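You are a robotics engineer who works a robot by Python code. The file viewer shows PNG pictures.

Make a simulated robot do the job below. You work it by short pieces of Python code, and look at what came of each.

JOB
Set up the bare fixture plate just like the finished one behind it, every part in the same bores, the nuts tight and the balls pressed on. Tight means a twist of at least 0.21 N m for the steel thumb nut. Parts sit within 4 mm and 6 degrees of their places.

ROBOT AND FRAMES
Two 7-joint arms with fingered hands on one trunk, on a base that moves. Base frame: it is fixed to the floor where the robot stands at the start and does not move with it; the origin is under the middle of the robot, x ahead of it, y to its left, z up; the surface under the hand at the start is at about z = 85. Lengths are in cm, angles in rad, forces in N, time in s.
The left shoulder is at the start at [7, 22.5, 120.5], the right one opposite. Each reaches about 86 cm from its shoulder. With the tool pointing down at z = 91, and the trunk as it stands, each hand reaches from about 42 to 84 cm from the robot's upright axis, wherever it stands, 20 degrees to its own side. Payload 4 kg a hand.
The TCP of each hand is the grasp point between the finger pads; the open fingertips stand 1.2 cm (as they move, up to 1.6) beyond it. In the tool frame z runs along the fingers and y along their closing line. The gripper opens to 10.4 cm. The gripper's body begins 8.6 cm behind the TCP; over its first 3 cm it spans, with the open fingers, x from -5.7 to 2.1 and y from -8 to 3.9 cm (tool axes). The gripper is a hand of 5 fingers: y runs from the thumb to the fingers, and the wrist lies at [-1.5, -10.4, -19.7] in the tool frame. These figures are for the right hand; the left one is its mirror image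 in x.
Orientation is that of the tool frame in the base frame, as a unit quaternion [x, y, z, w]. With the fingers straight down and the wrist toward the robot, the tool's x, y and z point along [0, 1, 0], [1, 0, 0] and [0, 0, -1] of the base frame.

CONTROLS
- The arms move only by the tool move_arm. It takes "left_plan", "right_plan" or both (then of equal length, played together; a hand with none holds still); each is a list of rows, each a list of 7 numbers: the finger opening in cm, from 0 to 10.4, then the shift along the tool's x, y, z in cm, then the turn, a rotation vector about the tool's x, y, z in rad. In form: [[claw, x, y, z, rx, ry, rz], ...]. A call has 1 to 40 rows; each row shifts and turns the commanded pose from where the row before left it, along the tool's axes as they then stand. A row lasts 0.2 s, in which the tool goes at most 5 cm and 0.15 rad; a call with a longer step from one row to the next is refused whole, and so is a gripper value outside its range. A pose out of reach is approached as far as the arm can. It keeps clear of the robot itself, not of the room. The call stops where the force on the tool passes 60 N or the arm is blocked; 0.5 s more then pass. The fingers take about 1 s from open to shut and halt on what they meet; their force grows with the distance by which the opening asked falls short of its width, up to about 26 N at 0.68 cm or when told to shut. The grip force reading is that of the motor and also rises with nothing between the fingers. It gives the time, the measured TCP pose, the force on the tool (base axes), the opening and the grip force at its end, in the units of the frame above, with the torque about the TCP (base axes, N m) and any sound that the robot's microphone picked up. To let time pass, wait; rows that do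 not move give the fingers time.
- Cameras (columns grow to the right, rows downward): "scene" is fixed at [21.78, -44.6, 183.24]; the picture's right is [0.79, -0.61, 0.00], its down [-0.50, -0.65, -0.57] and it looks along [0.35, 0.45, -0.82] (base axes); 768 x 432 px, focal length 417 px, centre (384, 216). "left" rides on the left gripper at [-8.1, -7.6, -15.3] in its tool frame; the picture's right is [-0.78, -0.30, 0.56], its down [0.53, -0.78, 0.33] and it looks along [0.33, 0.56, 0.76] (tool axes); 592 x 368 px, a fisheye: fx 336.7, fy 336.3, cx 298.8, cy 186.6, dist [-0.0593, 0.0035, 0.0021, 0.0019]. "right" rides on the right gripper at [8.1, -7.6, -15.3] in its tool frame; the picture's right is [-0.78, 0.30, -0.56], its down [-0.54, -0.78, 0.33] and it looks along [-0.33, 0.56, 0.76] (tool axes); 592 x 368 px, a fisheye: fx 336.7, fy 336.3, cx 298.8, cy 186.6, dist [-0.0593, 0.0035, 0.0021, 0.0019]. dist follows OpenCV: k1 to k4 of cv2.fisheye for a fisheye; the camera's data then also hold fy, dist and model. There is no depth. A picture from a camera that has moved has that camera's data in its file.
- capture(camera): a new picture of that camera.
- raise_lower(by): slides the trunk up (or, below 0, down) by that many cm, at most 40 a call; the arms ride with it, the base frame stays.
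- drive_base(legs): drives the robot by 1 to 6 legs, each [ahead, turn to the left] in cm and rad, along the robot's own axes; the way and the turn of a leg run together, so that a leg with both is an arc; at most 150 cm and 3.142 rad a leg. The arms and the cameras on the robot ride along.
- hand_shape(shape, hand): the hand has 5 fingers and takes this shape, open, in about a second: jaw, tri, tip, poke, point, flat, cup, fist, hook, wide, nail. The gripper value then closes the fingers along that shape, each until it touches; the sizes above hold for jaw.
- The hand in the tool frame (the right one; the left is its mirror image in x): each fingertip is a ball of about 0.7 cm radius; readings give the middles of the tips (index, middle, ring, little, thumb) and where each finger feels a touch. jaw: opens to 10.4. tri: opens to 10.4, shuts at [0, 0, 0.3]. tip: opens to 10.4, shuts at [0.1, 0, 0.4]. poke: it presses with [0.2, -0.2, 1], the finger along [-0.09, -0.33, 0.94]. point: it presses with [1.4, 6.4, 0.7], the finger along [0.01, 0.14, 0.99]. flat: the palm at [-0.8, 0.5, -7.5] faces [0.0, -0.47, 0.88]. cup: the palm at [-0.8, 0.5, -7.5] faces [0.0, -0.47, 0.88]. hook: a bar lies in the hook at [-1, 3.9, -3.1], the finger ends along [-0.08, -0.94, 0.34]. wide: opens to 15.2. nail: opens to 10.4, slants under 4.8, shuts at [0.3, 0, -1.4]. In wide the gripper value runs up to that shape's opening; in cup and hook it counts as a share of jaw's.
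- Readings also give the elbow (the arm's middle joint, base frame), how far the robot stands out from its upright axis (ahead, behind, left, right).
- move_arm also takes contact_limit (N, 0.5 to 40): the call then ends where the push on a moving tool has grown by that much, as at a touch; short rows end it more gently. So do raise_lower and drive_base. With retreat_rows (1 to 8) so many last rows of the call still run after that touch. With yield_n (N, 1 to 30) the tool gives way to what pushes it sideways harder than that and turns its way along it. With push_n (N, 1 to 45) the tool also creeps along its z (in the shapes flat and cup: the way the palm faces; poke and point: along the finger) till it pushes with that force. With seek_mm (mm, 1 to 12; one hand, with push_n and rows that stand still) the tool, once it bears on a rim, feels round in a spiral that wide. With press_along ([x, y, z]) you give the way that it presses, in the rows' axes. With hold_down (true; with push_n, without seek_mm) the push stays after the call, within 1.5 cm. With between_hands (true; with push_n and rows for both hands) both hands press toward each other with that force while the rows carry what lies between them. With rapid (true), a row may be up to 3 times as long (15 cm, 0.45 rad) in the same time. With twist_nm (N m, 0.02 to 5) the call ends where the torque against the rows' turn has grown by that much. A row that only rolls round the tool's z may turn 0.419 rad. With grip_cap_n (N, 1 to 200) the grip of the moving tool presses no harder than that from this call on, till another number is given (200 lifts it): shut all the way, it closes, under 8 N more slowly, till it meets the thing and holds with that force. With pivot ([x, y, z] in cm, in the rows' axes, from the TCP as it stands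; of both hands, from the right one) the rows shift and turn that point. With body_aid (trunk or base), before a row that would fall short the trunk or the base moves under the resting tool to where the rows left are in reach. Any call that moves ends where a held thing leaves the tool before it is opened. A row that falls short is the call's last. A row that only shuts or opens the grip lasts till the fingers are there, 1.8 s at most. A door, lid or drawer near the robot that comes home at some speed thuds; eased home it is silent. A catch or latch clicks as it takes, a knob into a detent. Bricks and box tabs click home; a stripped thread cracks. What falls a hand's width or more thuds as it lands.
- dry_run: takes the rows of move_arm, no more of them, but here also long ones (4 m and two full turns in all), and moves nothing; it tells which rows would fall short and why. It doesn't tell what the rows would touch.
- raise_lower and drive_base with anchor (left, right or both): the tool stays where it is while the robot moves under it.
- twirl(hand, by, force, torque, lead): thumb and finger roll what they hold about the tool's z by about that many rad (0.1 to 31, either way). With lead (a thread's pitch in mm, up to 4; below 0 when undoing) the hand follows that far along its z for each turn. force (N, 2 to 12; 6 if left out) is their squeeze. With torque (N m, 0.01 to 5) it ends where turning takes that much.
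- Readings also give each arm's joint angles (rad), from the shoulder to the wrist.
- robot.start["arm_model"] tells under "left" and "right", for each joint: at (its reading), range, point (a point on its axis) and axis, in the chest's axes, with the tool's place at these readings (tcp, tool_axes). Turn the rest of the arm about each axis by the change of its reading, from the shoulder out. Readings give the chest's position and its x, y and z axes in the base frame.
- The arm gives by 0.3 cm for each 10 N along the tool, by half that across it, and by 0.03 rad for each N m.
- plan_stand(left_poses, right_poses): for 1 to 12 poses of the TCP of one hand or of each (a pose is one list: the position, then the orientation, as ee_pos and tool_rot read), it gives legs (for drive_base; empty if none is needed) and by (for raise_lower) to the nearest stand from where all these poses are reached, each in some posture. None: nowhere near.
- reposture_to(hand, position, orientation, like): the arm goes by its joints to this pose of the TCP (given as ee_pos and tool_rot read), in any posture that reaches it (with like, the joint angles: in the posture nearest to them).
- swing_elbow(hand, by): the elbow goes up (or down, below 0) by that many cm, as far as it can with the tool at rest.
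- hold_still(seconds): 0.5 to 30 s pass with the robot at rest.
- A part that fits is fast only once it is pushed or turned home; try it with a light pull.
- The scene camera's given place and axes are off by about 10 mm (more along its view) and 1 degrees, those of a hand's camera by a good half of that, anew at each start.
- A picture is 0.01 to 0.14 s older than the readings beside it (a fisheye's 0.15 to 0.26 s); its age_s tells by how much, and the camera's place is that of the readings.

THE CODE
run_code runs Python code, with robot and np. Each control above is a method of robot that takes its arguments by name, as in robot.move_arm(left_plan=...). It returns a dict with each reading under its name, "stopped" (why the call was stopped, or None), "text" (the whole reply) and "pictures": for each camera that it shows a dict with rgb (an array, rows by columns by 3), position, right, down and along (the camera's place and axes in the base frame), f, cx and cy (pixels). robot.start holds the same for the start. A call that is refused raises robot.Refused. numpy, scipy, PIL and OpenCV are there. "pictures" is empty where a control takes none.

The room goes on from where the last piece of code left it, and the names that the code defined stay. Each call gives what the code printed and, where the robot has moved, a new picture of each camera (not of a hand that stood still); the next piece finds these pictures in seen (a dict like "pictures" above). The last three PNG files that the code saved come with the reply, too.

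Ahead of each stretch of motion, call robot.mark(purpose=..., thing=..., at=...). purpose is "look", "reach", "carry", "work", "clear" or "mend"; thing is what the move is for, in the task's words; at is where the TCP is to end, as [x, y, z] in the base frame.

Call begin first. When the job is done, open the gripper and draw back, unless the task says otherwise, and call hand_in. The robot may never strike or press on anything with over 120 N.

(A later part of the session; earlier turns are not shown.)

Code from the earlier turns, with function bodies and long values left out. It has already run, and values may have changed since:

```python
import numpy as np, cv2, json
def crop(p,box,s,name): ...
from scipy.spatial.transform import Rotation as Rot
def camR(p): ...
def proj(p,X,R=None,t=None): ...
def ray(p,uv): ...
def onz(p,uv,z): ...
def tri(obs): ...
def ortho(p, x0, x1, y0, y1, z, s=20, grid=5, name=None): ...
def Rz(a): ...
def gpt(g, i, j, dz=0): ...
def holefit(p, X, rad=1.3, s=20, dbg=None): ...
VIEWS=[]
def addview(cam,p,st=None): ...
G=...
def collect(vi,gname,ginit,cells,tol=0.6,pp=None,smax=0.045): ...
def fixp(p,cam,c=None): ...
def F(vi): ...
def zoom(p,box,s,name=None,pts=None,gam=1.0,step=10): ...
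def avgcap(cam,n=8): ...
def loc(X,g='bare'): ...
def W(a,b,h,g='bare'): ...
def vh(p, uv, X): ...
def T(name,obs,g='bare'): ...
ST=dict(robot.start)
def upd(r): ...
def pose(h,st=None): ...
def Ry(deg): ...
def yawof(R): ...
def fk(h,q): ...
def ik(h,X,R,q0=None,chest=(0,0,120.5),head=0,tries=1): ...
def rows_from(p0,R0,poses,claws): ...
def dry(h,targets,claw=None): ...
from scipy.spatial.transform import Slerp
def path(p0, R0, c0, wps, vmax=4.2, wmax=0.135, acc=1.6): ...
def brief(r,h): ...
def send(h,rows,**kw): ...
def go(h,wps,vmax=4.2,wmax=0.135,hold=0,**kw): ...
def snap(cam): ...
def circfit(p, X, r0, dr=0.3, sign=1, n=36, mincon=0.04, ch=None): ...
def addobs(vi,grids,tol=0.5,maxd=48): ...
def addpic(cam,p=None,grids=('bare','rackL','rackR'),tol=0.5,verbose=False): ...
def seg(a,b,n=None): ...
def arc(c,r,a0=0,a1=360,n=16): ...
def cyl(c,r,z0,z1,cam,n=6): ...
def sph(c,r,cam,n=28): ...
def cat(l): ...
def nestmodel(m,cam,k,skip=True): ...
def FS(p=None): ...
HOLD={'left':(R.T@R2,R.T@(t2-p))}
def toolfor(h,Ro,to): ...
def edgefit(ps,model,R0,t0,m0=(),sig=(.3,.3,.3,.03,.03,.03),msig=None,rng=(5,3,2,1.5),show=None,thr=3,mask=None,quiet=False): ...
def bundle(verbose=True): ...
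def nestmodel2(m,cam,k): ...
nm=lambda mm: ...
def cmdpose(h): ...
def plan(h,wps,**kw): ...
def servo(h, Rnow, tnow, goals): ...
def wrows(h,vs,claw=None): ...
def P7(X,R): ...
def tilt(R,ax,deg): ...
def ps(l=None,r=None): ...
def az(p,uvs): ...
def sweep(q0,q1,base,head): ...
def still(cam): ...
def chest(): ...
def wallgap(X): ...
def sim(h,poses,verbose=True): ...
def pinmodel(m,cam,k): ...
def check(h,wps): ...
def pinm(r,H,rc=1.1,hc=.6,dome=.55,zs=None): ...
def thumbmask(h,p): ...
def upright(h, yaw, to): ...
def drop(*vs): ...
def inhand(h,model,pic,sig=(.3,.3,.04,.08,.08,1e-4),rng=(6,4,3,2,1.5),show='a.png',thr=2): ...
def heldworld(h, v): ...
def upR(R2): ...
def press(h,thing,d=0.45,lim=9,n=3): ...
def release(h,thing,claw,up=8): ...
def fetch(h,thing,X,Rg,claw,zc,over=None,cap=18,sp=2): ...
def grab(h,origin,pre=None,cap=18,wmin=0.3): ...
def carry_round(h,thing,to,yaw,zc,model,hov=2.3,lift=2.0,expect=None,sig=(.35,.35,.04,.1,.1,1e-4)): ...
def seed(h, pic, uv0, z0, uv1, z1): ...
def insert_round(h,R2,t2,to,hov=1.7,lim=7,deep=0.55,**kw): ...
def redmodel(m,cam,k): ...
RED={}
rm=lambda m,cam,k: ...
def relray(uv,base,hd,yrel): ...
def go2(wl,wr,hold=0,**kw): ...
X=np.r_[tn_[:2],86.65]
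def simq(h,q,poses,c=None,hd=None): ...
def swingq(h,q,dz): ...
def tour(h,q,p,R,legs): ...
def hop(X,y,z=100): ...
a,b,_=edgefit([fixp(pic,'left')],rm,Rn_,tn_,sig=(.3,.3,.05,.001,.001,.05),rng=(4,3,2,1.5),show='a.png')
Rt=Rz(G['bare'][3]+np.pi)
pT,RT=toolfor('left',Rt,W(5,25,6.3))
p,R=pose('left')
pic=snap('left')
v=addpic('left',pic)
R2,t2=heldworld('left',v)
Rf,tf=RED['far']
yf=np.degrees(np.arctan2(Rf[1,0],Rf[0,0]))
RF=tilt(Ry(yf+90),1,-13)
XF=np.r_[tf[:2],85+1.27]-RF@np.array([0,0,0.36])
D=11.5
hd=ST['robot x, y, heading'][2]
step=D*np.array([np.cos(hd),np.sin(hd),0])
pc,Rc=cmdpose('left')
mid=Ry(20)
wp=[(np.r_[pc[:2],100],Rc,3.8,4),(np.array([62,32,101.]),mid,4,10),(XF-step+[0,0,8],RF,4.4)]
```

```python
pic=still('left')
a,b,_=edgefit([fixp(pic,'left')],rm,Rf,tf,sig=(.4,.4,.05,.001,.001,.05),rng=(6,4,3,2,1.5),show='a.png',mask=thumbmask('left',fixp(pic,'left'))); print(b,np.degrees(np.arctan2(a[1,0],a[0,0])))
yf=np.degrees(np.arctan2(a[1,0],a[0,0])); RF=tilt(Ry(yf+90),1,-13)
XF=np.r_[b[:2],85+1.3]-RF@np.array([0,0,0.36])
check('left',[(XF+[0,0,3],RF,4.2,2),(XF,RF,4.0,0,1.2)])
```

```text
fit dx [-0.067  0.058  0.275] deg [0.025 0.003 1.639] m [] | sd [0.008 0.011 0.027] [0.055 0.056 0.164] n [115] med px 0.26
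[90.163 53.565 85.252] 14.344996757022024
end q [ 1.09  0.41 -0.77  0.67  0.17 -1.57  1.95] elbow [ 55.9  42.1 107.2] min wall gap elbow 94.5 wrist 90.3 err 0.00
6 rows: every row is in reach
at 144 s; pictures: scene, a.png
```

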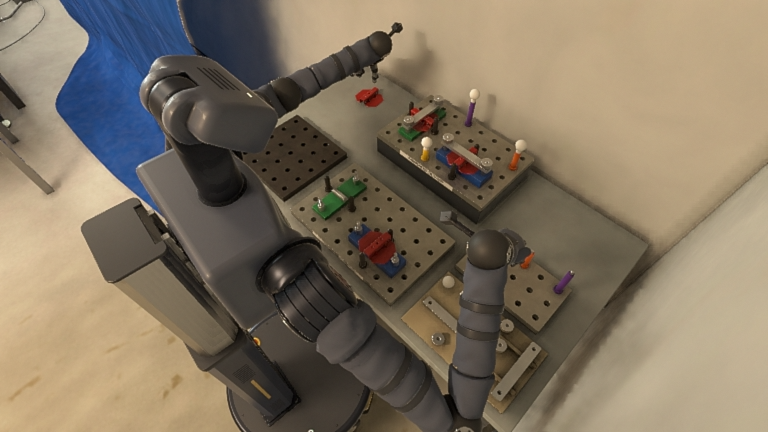

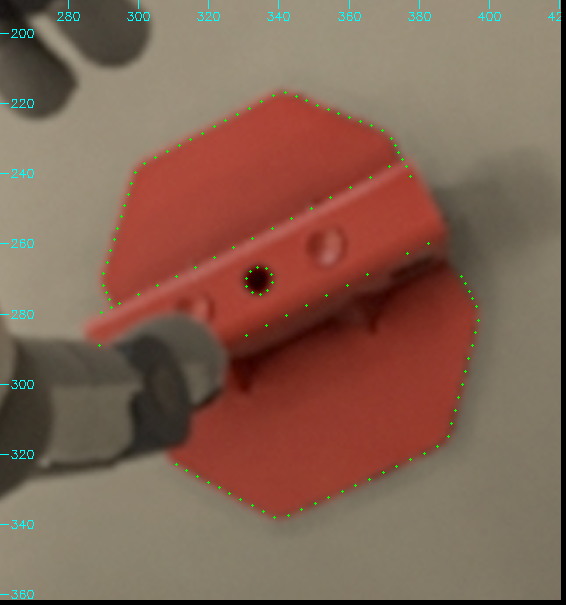

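```python
r=go('left',[(XF+[0,0,3],RF,4.2,2),(XF,RF,3.9,0,1.2)])
r=send('left',[[0,0,0,0,0,0,0],[0,0,0,0,0,0,0]],grip_cap_n=11)
p,R=pose('left'); HOLD['left']=(R.T@a,R.T@(b-p)); print(HOLD['left'][1],ST['left_fingertips'])
pic=snap('left'); inhand('left',rm,pic,sig=(.3,.3,.1,.03,.03,.05),rng=(6,4,3,2,1.5),show='b.png',thr=3)
robot.mark(purpose='carry',thing='red part',at=W(10,5,3.2).tolist())
Rt=Rz(G['bare'][3]-np.pi/2); pT,RT=toolfor('left',Rt,W(10,5,6.5)); print(yawof(RT),RT[:,2])
D=12.5; hd=ST['robot x, y, heading'][2]; step=D*np.array([np.cos(hd),np.sin(hd),0])
pc,Rc=cmdpose('left')
wp=[(pc+[0,0,1.5],Rc,0,0,1.0),(pc+[-3,0,10],Rc,0,5),(np.array([72,44,99.5]),Slerp([0,1],Rot.from_matrix([Rc,RT]))(.5).as_matrix(),0,8),(np.r_[(pT+step)[:2],99],RT,0)]
if ST['left_opening']>1 and check('left',wp):
    r=go('left',wp)
    if not r['stopped']:
        r=upd(robot.drive_base(legs=[[-D,0]])); brief(r,'left'); print(ST['robot x, y, heading'])
        r=go('left',[(pT,RT,0,0,2)],hold=1)
        pic=snap('left'); v=addpic('left',pic); inhand('left',rm,pic,sig=(.3,.3,.15,.08,.08,.06),rng=(8,6,4,3,2,1.5),thr=3); R2,t2=heldworld('left',v)
        print(np.degrees(Rot.from_matrix(Rt.T@R2).as_rotvec()))
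```

```text
left t145.4 pos [90.08 53.55 86.69] loc [ 47.86 -22.77  -0.51] yaw 104.46 tilt [12.32  3.28] F [-0.4, -0.5, 1.5] M [0.06, 0.03, -0.02] open 3.87 gf 0.0  left_touch: [-, [1.33, 2.51, 1.22], -, -, -] | left joints allow a turn about the tool's z of: [1.92, -0.175]
left t146.9 pos [90.04 53.59 86.66] loc [ 47.83 -22.81  -0.54] yaw 104.45 tilt [12.23  3.16] F [0.2, -0.6, 0.5] M [0.11, 0.03, 0.0] open 1.64 gf 7.6  left_touch: [[-0.92, 0.92, 0.46], [1.12, 1.13, 0.98], -, -, [-0.12, -1.13, 0.34]] | left joints allow a turn about the tool's z of: [1.92, -0.175]
[ 0.2   -0.055  1.398] [[-0.93, 1.36, 0.43], [0.84, 1.55, 0.26], [2.49, -0.74, -5.8], [3.56, -0.85, -6.53], [-0.07, -1.59, 0.18]]
fit dx [ 0.366 -0.117 -0.11 ] deg [ 0.153 -0.356 -0.28 ] m [] | sd [0.007 0.008 0.017] [0.173 0.222 0.142] n [93] med px 0.26
  in tool [-0.133 -0.173  1.586] axis deg [-12.269  -0.144]
7.802373883996022 [ 0.027 -0.212 -0.977]
end q [ 0.78  0.75 -0.75  2.31  0.68 -1.7   1.24] elbow [ 46.4  51.2 103.3] min wall gap elbow 94.6 wrist 78.5 err 0.00
19 rows: every row is in reach
left t151.2 pos [68.59 21.86 99.09] loc [22.46  5.89 11.89] yaw 7.89 tilt [  1.47 -11.85] F [-0.1, -1.3, -1.8] M [0.03, -0.01, 0.01] open 1.46 gf 10.8  left_touch: [[-0.86, 0.86, 0.34], [1.07, 1.03, 0.55], -, -, [0.11, -1.04, 0.29]] | left joints allow a turn about the tool's z of: [4.189, -1.571]
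left t152.8 pos [56.02 21.64 99.22] loc [ 9.97  4.48 12.02] yaw 8.05 tilt [  1.49 -12.01] F [-0.8, -0.1, -2.0] M [-0.02, -0.03, 0.0] open 1.57 gf 11.2  left_touch: [[-0.75, 1.03, 0.42], [1.18, 0.95, 0.74], -, -, [0.05, -1.07, 0.36]]
[9.79, 6.52, 0.031]
code11:26: RuntimeWarning: divide by zero encountered in divide
  t=np.r_[0,np.cumsum(2*ds/(v[1:]+v[:-1]))]; N=max(1,int(np.ceil(t[-1]-1e-3))); ts=np.linspace(0,t[-1],N+1)[1:]
Traceback (most recent call last):
  File "code70", line 15, in <module>
    r=go('left',[(pT,RT,0,0,2)],hold=1)
  File "code11", line 43, in go
    rows=plan(h,wps,vmax=vmax,wmax=wmax); rows+=[[rows[-1][0],0,0,0,0,0,0]]*hold
  File "code27", line 11, in plan
    ps,cs=path(p,R,CLAW[h],wps,**kw); return rows_from(p,R,ps,cs)
          ~~~~^^^^^^^^^^^^^^^^^^^^^^
  File "code11", line 26, in path
    t=np.r_[0,np.cumsum(2*ds/(v[1:]+v[:-1]))]; N=max(1,int(np.ceil(t[-1]-1e-3))); ts=np.linspace(0,t[-1],N+1)[1:]
                                                       ~~~^^^^^^^^^^^^^^^^^^^^^
OverflowError: cannot convert float infinity to integer
at 153 s; pictures: scene, right, left, b.png
```

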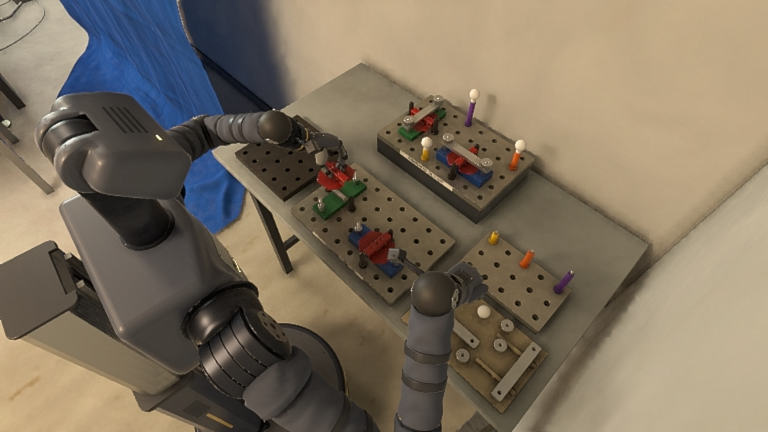

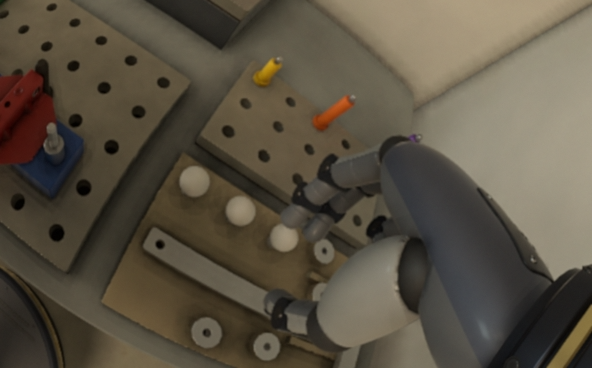

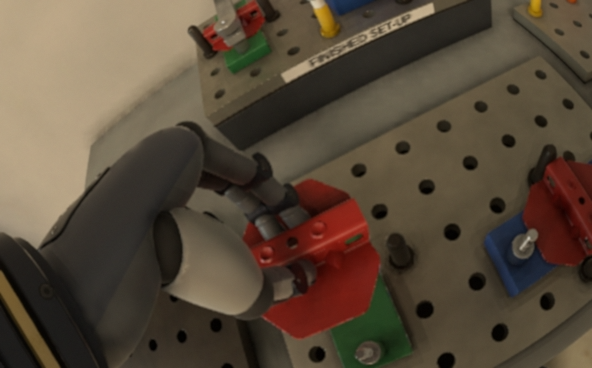

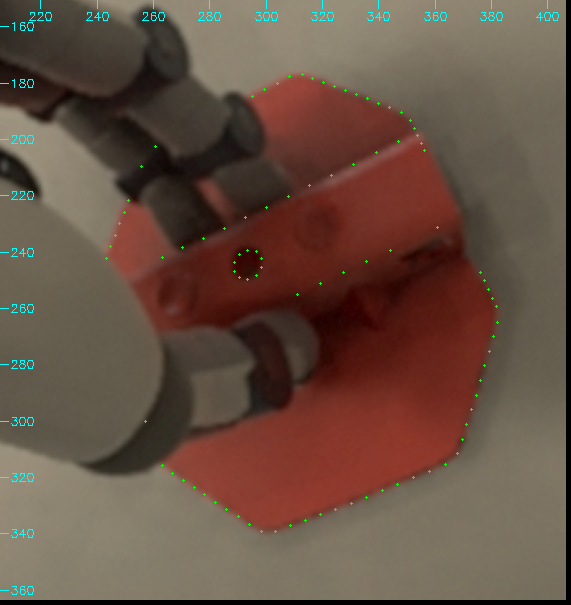

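```python
_path=path
def path(p0,R0,c0,wps,**kw): return _path(p0,R0,c0,[tuple(w[:2])+tuple(float(x) for x in w[2:]) for w in wps],**kw)
pic=still('left'); v=addpic('left',pic); inhand('left',rm,pic,sig=(.3,.3,.15,.08,.08,.06),rng=(8,6,4,3,2,1.5),thr=3); R2,t2=heldworld('left',v)
print(np.degrees(Rot.from_matrix(Rt.T@R2).as_rotvec()))
Rt=Rz(G['bare'][3]-np.pi/2)
r=go('left',servo('left',R2,t2,[(Rt,W(10,5,6.3),0,2.0)]),hold=1)
pic=snap('left'); v=addpic('left',pic); inhand('left',rm,pic,sig=(.3,.3,.15,.08,.08,.06),rng=(6,4,3,2,1.5),thr=3,show='b.png'); R2,t2=heldworld('left',v)
print(np.degrees(Rot.from_matrix(Rt.T@R2).as_rotvec()))
```

```text
view 30 {'bare': 19, 'rackL': 3, 'rackR': 0}
d [ 0.025  0.     0.264 -0.001  0.     0.002]
fit dx [ 0.049 -0.091  0.284] deg [-3.454  4.446  0.994] m [] | sd [0.007 0.011 0.021] [0.18  0.218 0.175] n [96] med px 0.55
  in tool [-0.241 -0.265  1.319] axis deg [-16.541   3.314]
  held at [ 9.834  4.964 10.555] lean deg [3.63  4.621]  shift by view [ 0.119  0.045 -0.229]
[-3.589  4.666  1.171]
left t154.0 pos [56.16 21.74 94.92] loc [10.12  4.4   7.72] yaw 7.09 tilt [  5.41 -16.06] F [0.3, 0.1, -1.2] M [-0.01, -0.02, -0.02] open 1.48 gf 10.5  left_touch: [[-0.7, 0.9, 0.38], [1.02, 1.08, 0.63], -, -, [0.04, -1.12, 0.3]] | left joints allow a turn about the tool's z of: [4.189, -1.571]
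view 31 {'bare': 17, 'rackL': 1, 'rackR': 0}
d [ 0.102  0.172 -0.119 -0.001 -0.     0.004]
fit dx [-0.199  0.168 -0.216] deg [ 1.279 -1.779  1.546] m [] | sd [0.006 0.013 0.024] [0.187 0.23  0.153] n [93] med px 0.51
  in tool [ 0.016 -0.111  1.476] axis deg [-14.875   1.996]
  held at [9.836 4.835 6.273] lean deg [-1.451 -1.652]  shift by view [-0.243 -0.038 -0.033]
[ 1.429 -1.673  1.555]
at 154 s; pictures: scene, left, a.png, b.png
```

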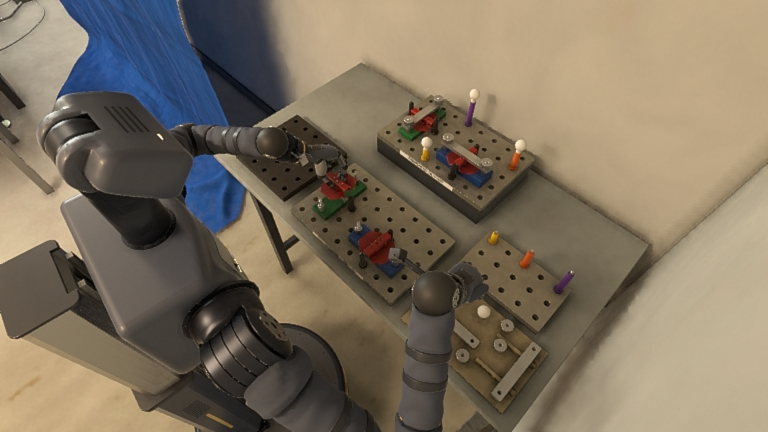

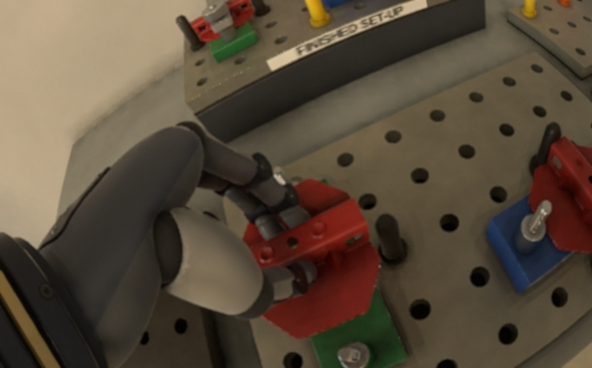

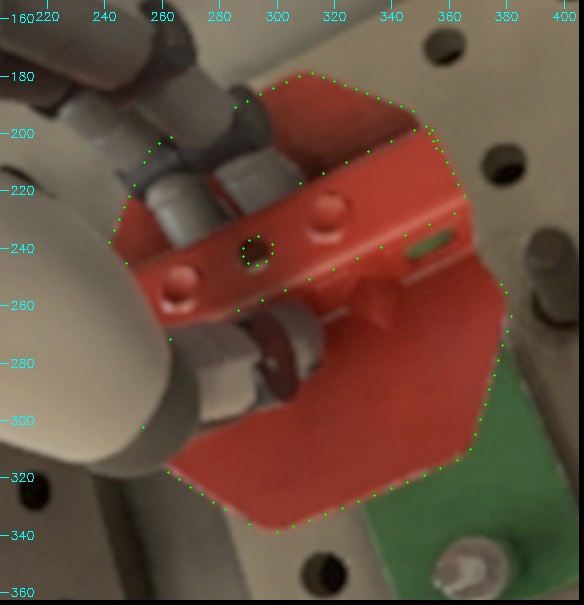

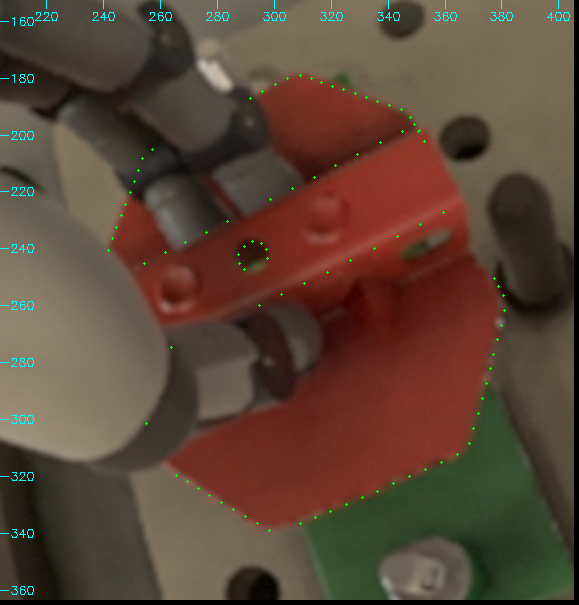

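```python
q=F(19); p,R=pose('right',VIEWS[19]['st']); c=R.T@(q['position']-p); d=R.T@ray(q,(375,228))[0]; J=c+d*(-2.55-c[0])/d[0]; print('ring joint (right tool)',J)
wp=servo('left',R2,t2,[(Rt,W(10,5,1.72))]); pT,RT=wp[0][:2]
for pt in ([2.55,J[1],J[2]],[3.9,J[1],J[2]-.8],[2.5,-.7,-5.7],[3.6,-.85,-6.3],[2.55,.5,J[2]],[3.9,.3,J[2]-.8]): print(loc(pT+RT@np.array(pt)))
zoom(seen['scene'],(300,130,380,220),11,'a.png',gam=.6)
```

```text
ring joint (right tool) [-2.55   2.655 -3.362]
[12.986  1.523  5.753]
[13.027  0.011  6.171]
[9.577 0.834 7.904]
[ 9.461 -0.389  8.189]
[10.834  1.445  5.677]
[10.675 -0.074  6.088]
at 154 s; pictures: scene, a.png
```

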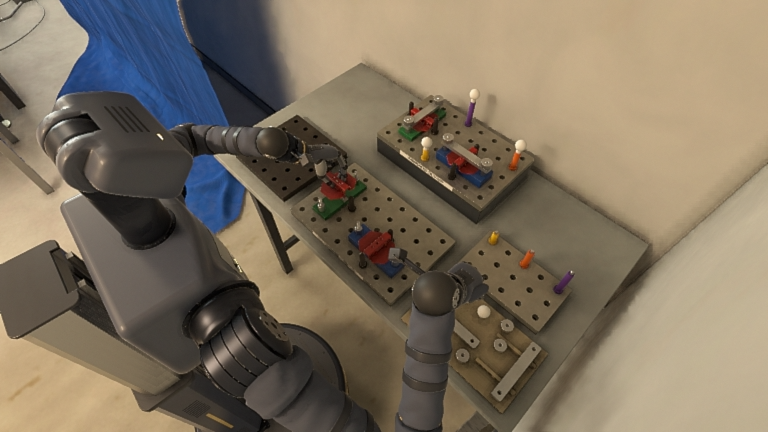

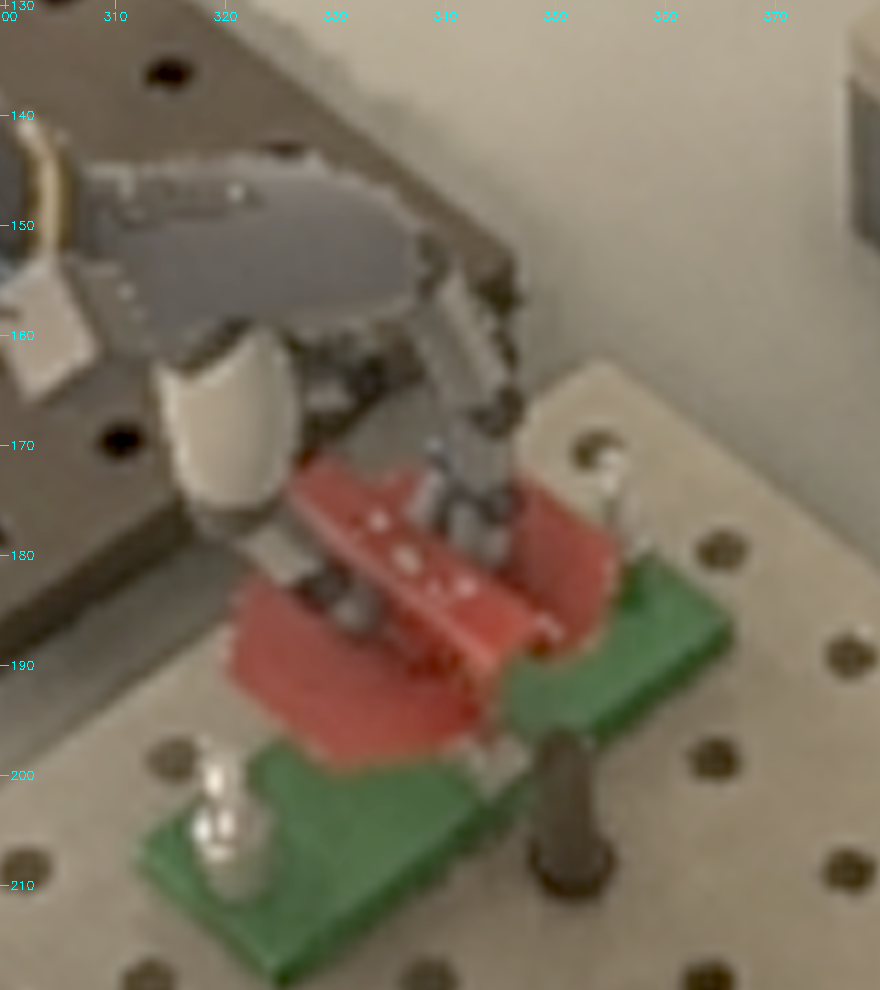

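```python
q=F(31); R2,t2,_=edgefit([q,FS()],rm,R2,t2,sig=(.2,.2,.15,.04,.04,.04),rng=(3,2,1.5),mask=thumbmask('left',q),show='b.png')
print(loc(t2),np.degrees(Rot.from_matrix(Rt.T@R2).as_rotvec()))
r=go('left',servo('left',R2,t2,[(Rt,W(10,5,5.9),0,0.5),(Rt,W(10,5,3.2),0,0.8),(Rt,W(10,5,1.25),0,0.4)]),contact_limit=4)
pic=snap('left'); v=addpic('left',pic); inhand('left',rm,pic,sig=(.2,.2,.15,.04,.04,.04),rng=(4,3,2,1.5),thr=3); R2,t2=heldworld('left',v)
print(np.degrees(Rot.from_matrix(Rt.T@R2).as_rotvec()))
```

```text
fit dx [ 0.03   0.058 -0.088] deg [ 0.416  1.226 -0.674] m [] | sd [0.007 0.011 0.021] [0.181 0.229 0.159] n [94, 129] med px 0.42
[9.897 4.866 6.187] [ 1.838 -0.433  0.903]
left t157.2 pos [56.35 21.5  90.44] loc [10.27  4.68  3.25] yaw 6.35 tilt [  3.72 -15.7 ] F [0.5, -0.8, -0.5] M [0.03, -0.02, 0.02] open 1.49 gf 11.9 STOPPED: stopped in row 11 (left hand): the force on the tool changed by as much as was asked; the commanded pose now lies on the row's line, as far along as the tool got left_touch: [[-0.78, 0.85, 0.4], [0.97, 0.94, 0.6], -, -, [0.13, -1.14, 0.26]] | left joints allow a turn about the tool's z of: [4.189, -1.745] | stopped in row 11 (left hand): the force on the tool changed by as much as was asked; the commanded pose now lies on the row's line, as far along as the tool got
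view 32 {'bare': 16, 'rackL': 0, 'rackR': 0}
d [ 0.052  0.005  0.078  0.     0.001 -0.   ]
fit dx [-0.148 -0.155 -0.096] deg [ 1.308  0.664 -0.125] m [] | sd [0.007 0.011 0.022] [0.208 0.243 0.162] n [89] med px 0.40
  in tool [ 0.177 -0.275  1.527] axis deg [-15.568   0.713]
  held at [10.066  4.981  1.645] lean deg [-1.309 -0.517]  shift by view [ 0.029 -0.043 -0.086]
[ 1.305 -0.528  0.876]
at 157 s; pictures: scene, left, b.png, a.png
```

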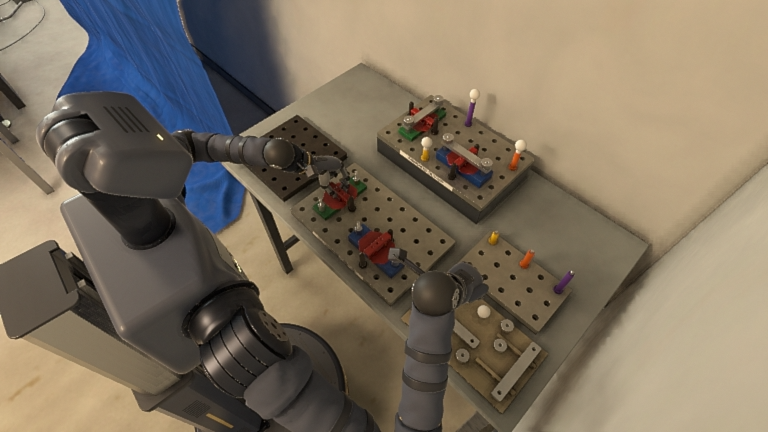

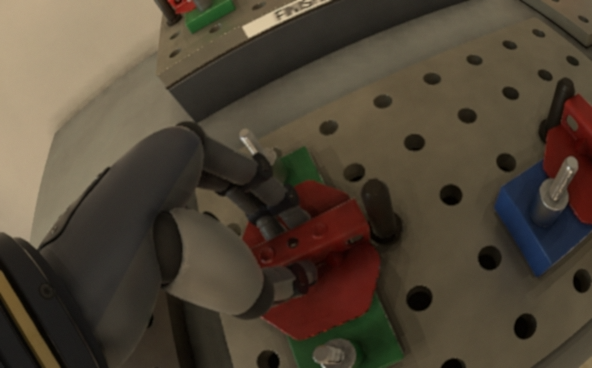

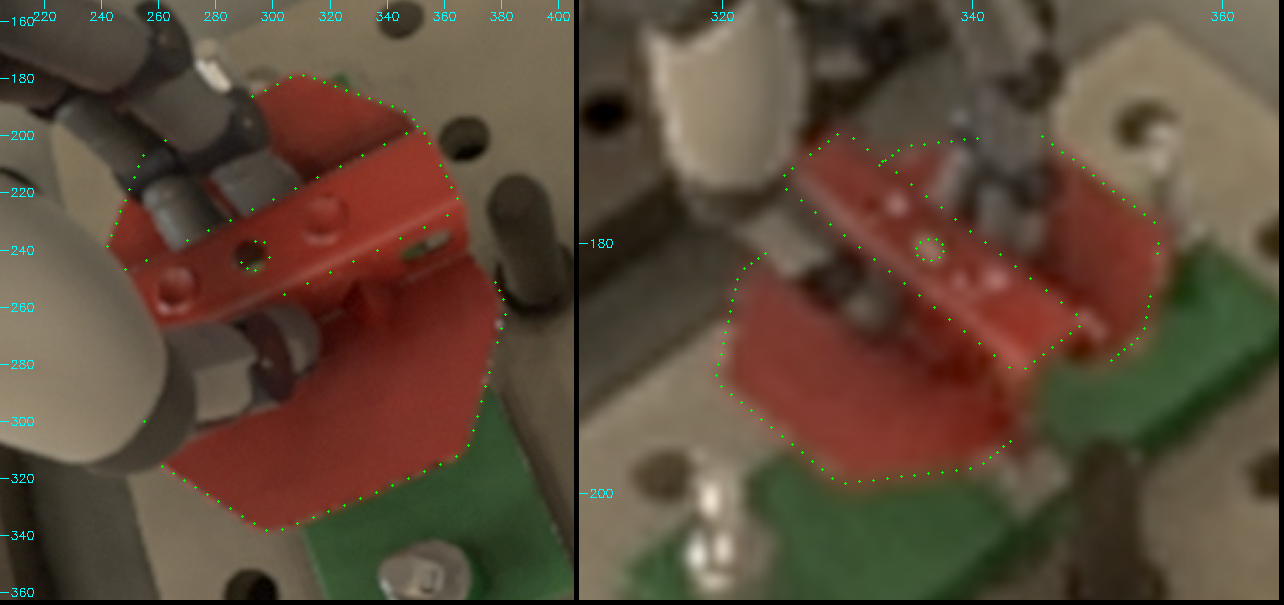

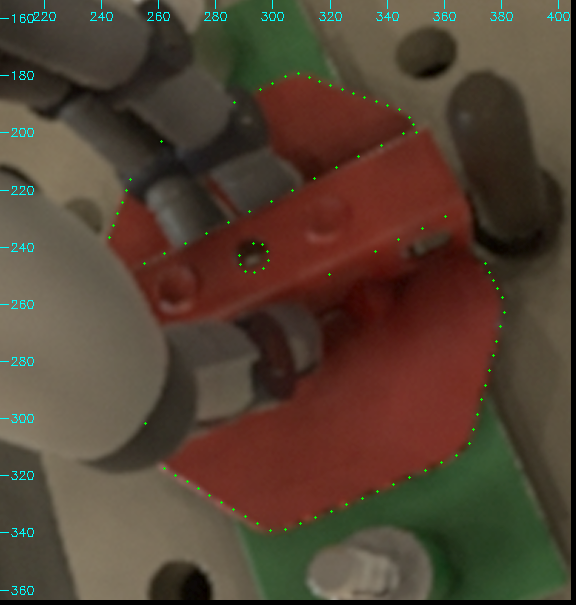

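```python
release('left','red part',3.6)
pc,Rc=cmdpose('left'); wp=[(pc+[0,1,9],Rc,3.6,4),(np.array([53,45,103.]),Ry(-60),3.6)]
if check('left',wp): r=go('left',wp,hold=1)
drop(30,31); vP=addpic('left',snap('left')); vT2=addpic('right',snap('right')); SC=FS(snap('scene'))
def strapmodel(m,cam,k):
    l,w,t,hx,hr=m; E=[]   # origin on the top face
    for sy in (1,-1):
        E.append(seg([-l+.4,sy*w,0],[l-.4,sy*w,0],36))
        if sy*cam[1]>6: E.append(seg([-l+.4,sy*w,-t],[l-.4,sy*w,-t],24))
    for sx in (1,-1):
        E.append(seg([sx*l,-w+.3,0],[sx*l,w-.3,0],8)); E.append(arc([sx*hx,0,0],hr,n=14))
    return cat(E)
Y=G['bare'][3]
RA,tA,mS=edgefit([F(27),F(1),F(0),F(16)],strapmodel,Rz(Y+np.pi/2),W(4.62,50.7,-.65),[8,1.25,.8,6.6,.48],sig=(.3,.3,.3,.01,.01,.03),rng=(4,3,2,1.5),show='a.png'); print(loc(tA),np.degrees(np.arctan2(RA[1,0],RA[0,0])))
sm=lambda m,cam,k:strapmodel(mS,cam,k)
RB,tB,_=edgefit([F(1),F(0),F(18)],sm,Rz(Y),W(6.02,68.5,.35),sig=(.3,.3,.3,.01,.01,.03),rng=(4,3,2,1.5),show='b.png'); print(loc(tB),np.degrees(np.arctan2(RB[1,0],RB[0,0])))
zoom(F(28),(200,0,370,160),7,'c.png',gam=.7)
```

```text
left t158.7 pos [56.36 21.47 90.43] loc [10.27  4.71  3.24] yaw 6.11 tilt [  3.62 -15.96] F [-0.8, -0.6, -0.2] M [0.02, -0.03, 0.0] open 3.65 gf 0.2  left_touch: [-, [1.27, 2.47, 1.2], -, -, -] | left joints allow a turn about the tool's z of: [4.189, -1.745]
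end q [ 0.57  1.43 -0.4   1.84  1.95 -1.29 -0.77] elbow [ 19.4  61.7 116.7] min wall gap elbow 108.4 wrist 81.4 err 0.00
14 rows: every row is in reach
left t162.1 pos [ 53.13  44.94 103.14] loc [ 10.1  -18.98  15.95] yaw -59.98 tilt [-0.11 -0.03] F [0.3, -0.2, 0.1] M [0.0, -0.01, -0.01] open 3.63 gf 0.1  left joints allow a turn about the tool's z of: [2.443, -1.92]
view 33 {'bare': 7, 'rackL': 17, 'rackR': 0}
d [-0.026  0.026  0.036 -0.001  0.002  0.001]
view 34 {'bare': 15, 'rackL': 0, 'rackR': 8}
d [-0.061 -0.15   0.059  0.002  0.001 -0.   ]
fit dx [0.012 0.019 0.034] deg [-0.259  0.015 -0.703] m [8.03  1.241 0.049 6.602 0.345] | sd [0.009 0.005 0.019] [0.491 0.206 0.061] n [131, 140, 139, 71] med px 0.12
[ 4.601 50.688 -0.616] 96.71680145357647
fit dx [-0.032 -0.028  0.017] deg [-0.148 -0.114  0.04 ] m [] | sd [0.014 0.008 0.021] [0.453 0.166 0.082] n [140, 116, 65] med px 0.12
[ 5.988 68.528  0.367] 7.460022231737559
at 162 s; pictures: scene, left, a.png, b.png, c.png
```

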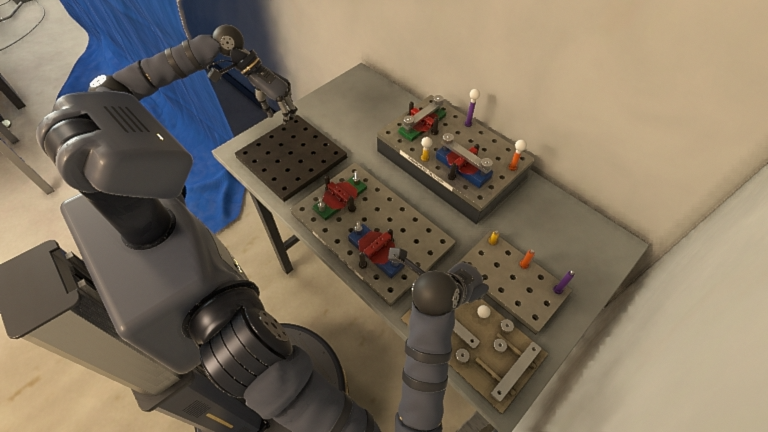

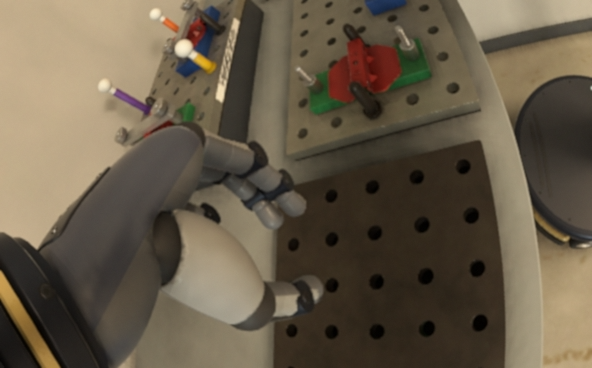

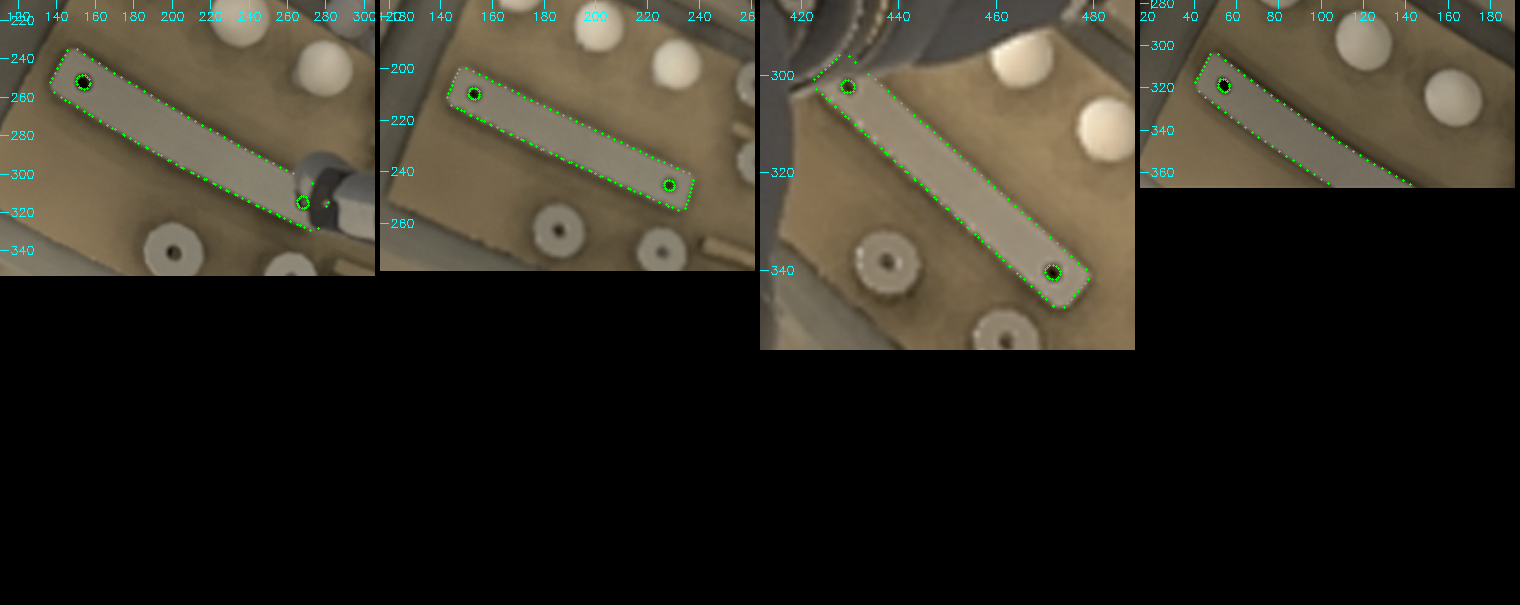

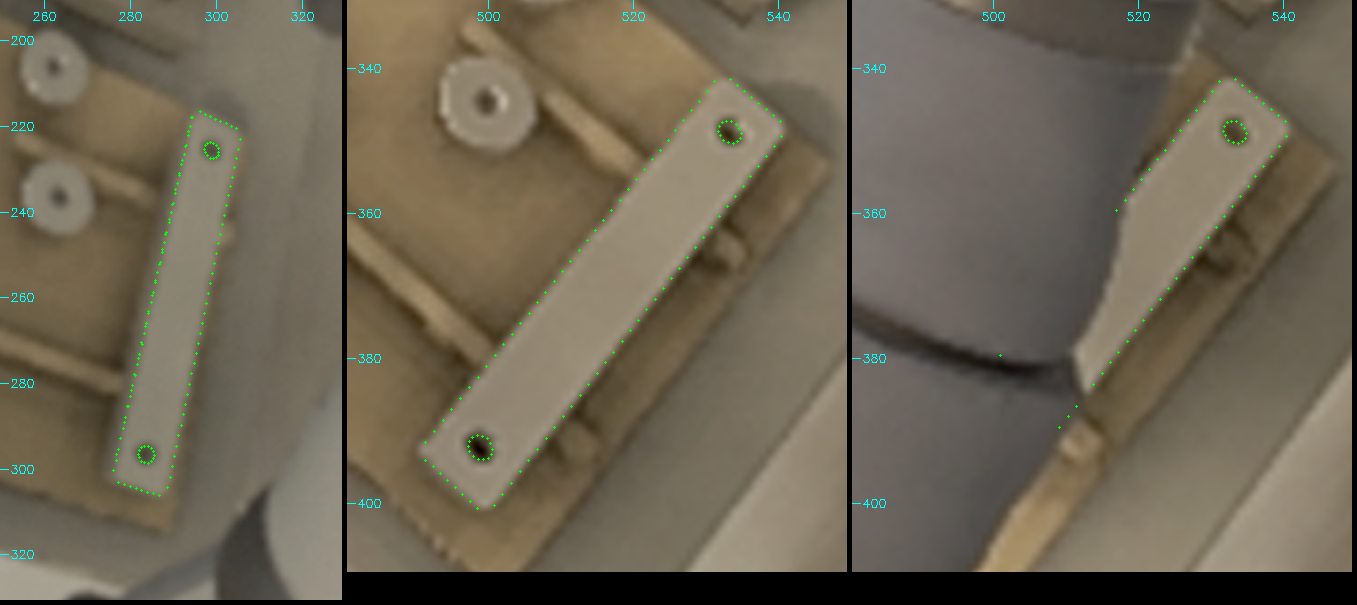

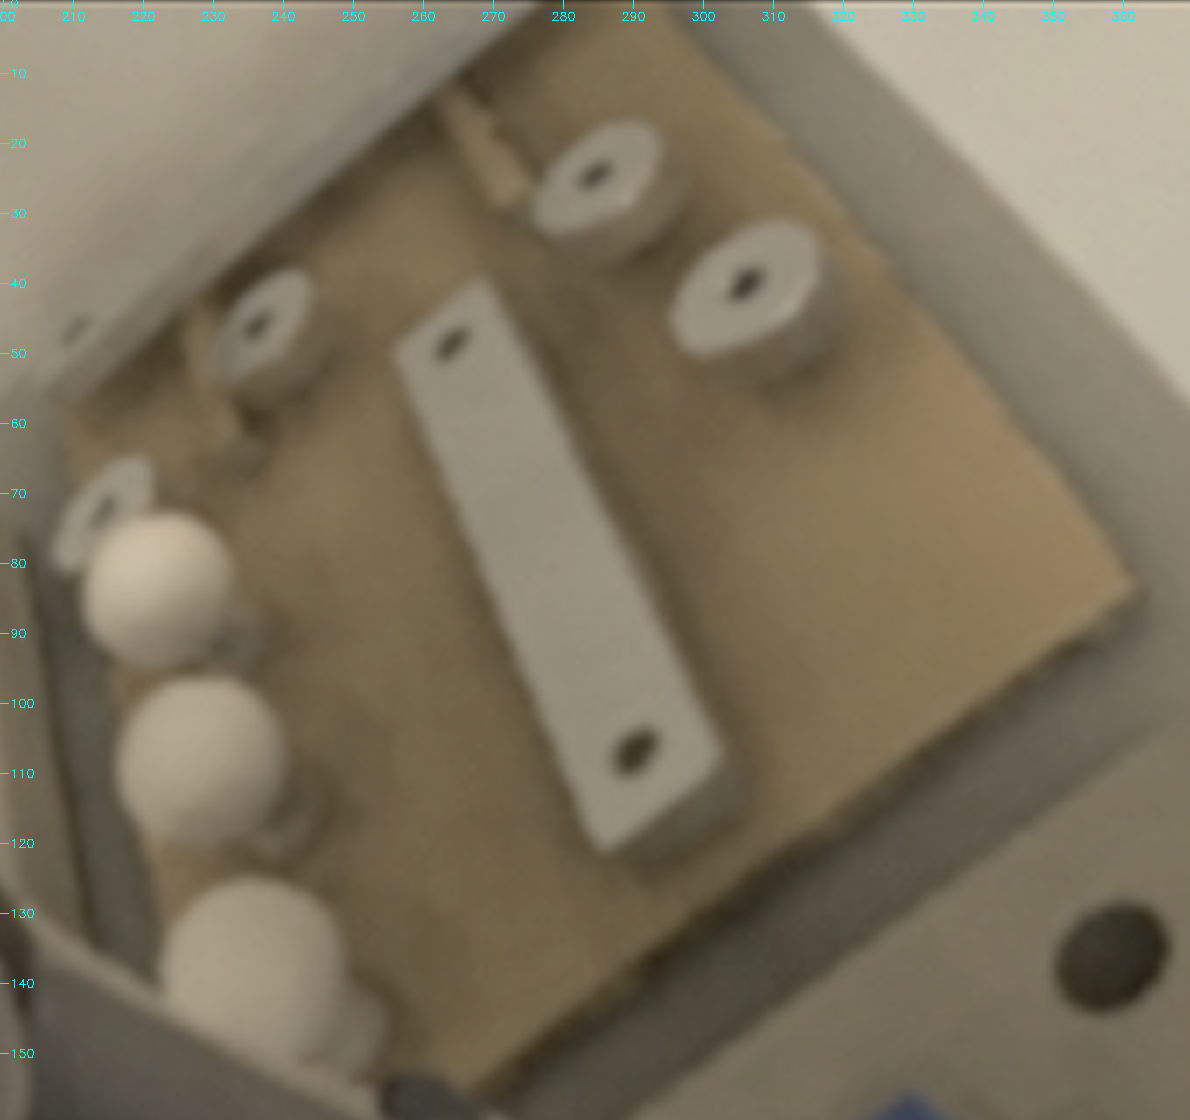

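```python
L=F(28)
c=tA+RA@np.array([8.0,1.24,0]); print(proj(L,c),proj(L,tA+RA@np.array([8.0,-1.24,0])))
for z in (.6,.8,1,1.2): print(z,proj(L,c-[0,0,z]),proj(L,tA+RA@np.array([8.0,-1.24,-z])))
T('tray NL',[(L,(361.5,84)),(F(1),(119,251.5))]); T('tray FL',[(F(2),(566.5,111.5)),(F(1),(162,150))])
def nutmodel(m,cam,k):
    r,t,hr=m; d=np.degrees(np.arctan2(cam[1],cam[0])); E=[arc([0,0,0],r,n=32),arc([0,0,0],hr,n=12)]
    if np.hypot(cam[0],cam[1])>0.7*cam[2]: E.append(arc([0,0,-t],r,d-70,d+70,12))
    return cat(E)
NUT=[]
for n,(a,b) in enumerate([(-.91,51.47),(.2,57.89),(8.11,62.56),(13.19,60.97)]):
    vs=[F(28),F(1),F(0),F(27)] if n<2 else ([F(28),F(1),F(0)] if n==2 else [F(16),F(1),F(0),F(27)])
    _,t,m=edgefit(vs,nutmodel,np.eye(3),W(a,b,-.1),[1.5,1.4,.33],sig=(.2,.2,.2,1e-3,1e-3,1e-4),rng=(3,2,1.5),show='a.png' if n==0 else None); NUT.append(t); print(loc(t))
def ballmodel(m,cam,k): return sph([0,0,0],m[0],cam)
BALL=[]
for n,(a,b) in enumerate([(11.54,44.0),(11.54,49.5),(11.53,55.0)]):
    _,t,m=edgefit([F(28),F(1),F(16),F(27),F(18)],ballmodel,np.eye(3),W(a,b,.87),[1.5],sig=(.2,.2,.2,1e-4,1e-4,1e-4),rng=(3,2,1.5),show='b.png' if n==0 else None); BALL.append(t); print(loc(t))
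zoom(F(6),(455,0,592,140),8,'c.png',gam=.7)
```

```text
[[303.553 107.798]] [[285.256 121.729]]
0.6 [[306.748 110.602]] [[288.584 124.327]]
0.8 [[307.796 111.524]] [[289.677 125.181]]
1 [[308.836 112.439]] [[290.761 126.03 ]]
1.2 [[309.868 113.349]] [[291.838 126.873]]
tray NL [ 47.95 -16.78  85.38] loc [-2.99 41.55 -1.82] [[1.4, -0.6], [0.5, -0.9]]
tray FL [ 65.83 -14.41  85.5 ] loc [15.05 41.51 -1.69] [[-0.0, -0.1], [-0.1, 0.1]]
fit dx [-0.002  0.015  0.042] deg [-0.009 -0.002  0.   ] m [1.513 1.583 0.327] | sd [0.008 0.009 0.016] [0.057 0.057 0.006] n [52, 44, 44, 44] med px 0.13
[-0.91  51.455 -0.058]
fit dx [-0.019  0.017  0.05 ] deg [-0.008 -0.003  0.   ] m [1.513 1.044 0.351] | sd [0.009 0.012 0.017] [0.057 0.057 0.006] n [53, 44, 44, 38] med px 0.13
[ 0.184 57.87  -0.05 ]
fit dx [-0.005  0.034  0.057] deg [-0.011  0.001 -0.   ] m [1.503 1.441 0.33 ] | sd [0.015 0.015 0.02 ] [0.057 0.057 0.006] n [50, 44, 44] med px 0.14
[ 8.109 62.525 -0.043]
fit dx [-0.119  0.071  0.137] deg [-0.001 -0.007  0.   ] m [1.516 1.633 0.341] | sd [0.013 0.012 0.027] [0.057 0.057 0.006] n [44, 44, 44, 53] med px 0.14
[13.081 60.884  0.037]
fit dx [-0.055  0.001  0.068] deg [0. 0. 0.] m [1.496] | sd [0.01  0.007 0.019] [0.006 0.006 0.006] n [27, 28, 28, 28, 28] med px 0.12
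[11.485 43.992  0.938]
fit dx [-0.059  0.012  0.078] deg [0. 0. 0.] m [1.497] | sd [0.01  0.008 0.018] [0.006 0.006 0.006] n [28, 28, 28, 28, 28] med px 0.12
[11.483 49.48   0.948]
fit dx [-0.043  0.014  0.07 ] deg [-0. -0.  0.] m [1.492] | sd [0.012 0.011 0.024] [0.006 0.006 0.006] n [27, 28, 28, 28, 19] med px 0.17
[11.489 54.98   0.94 ]
at 162 s; pictures: a.png, b.png, c.png
```

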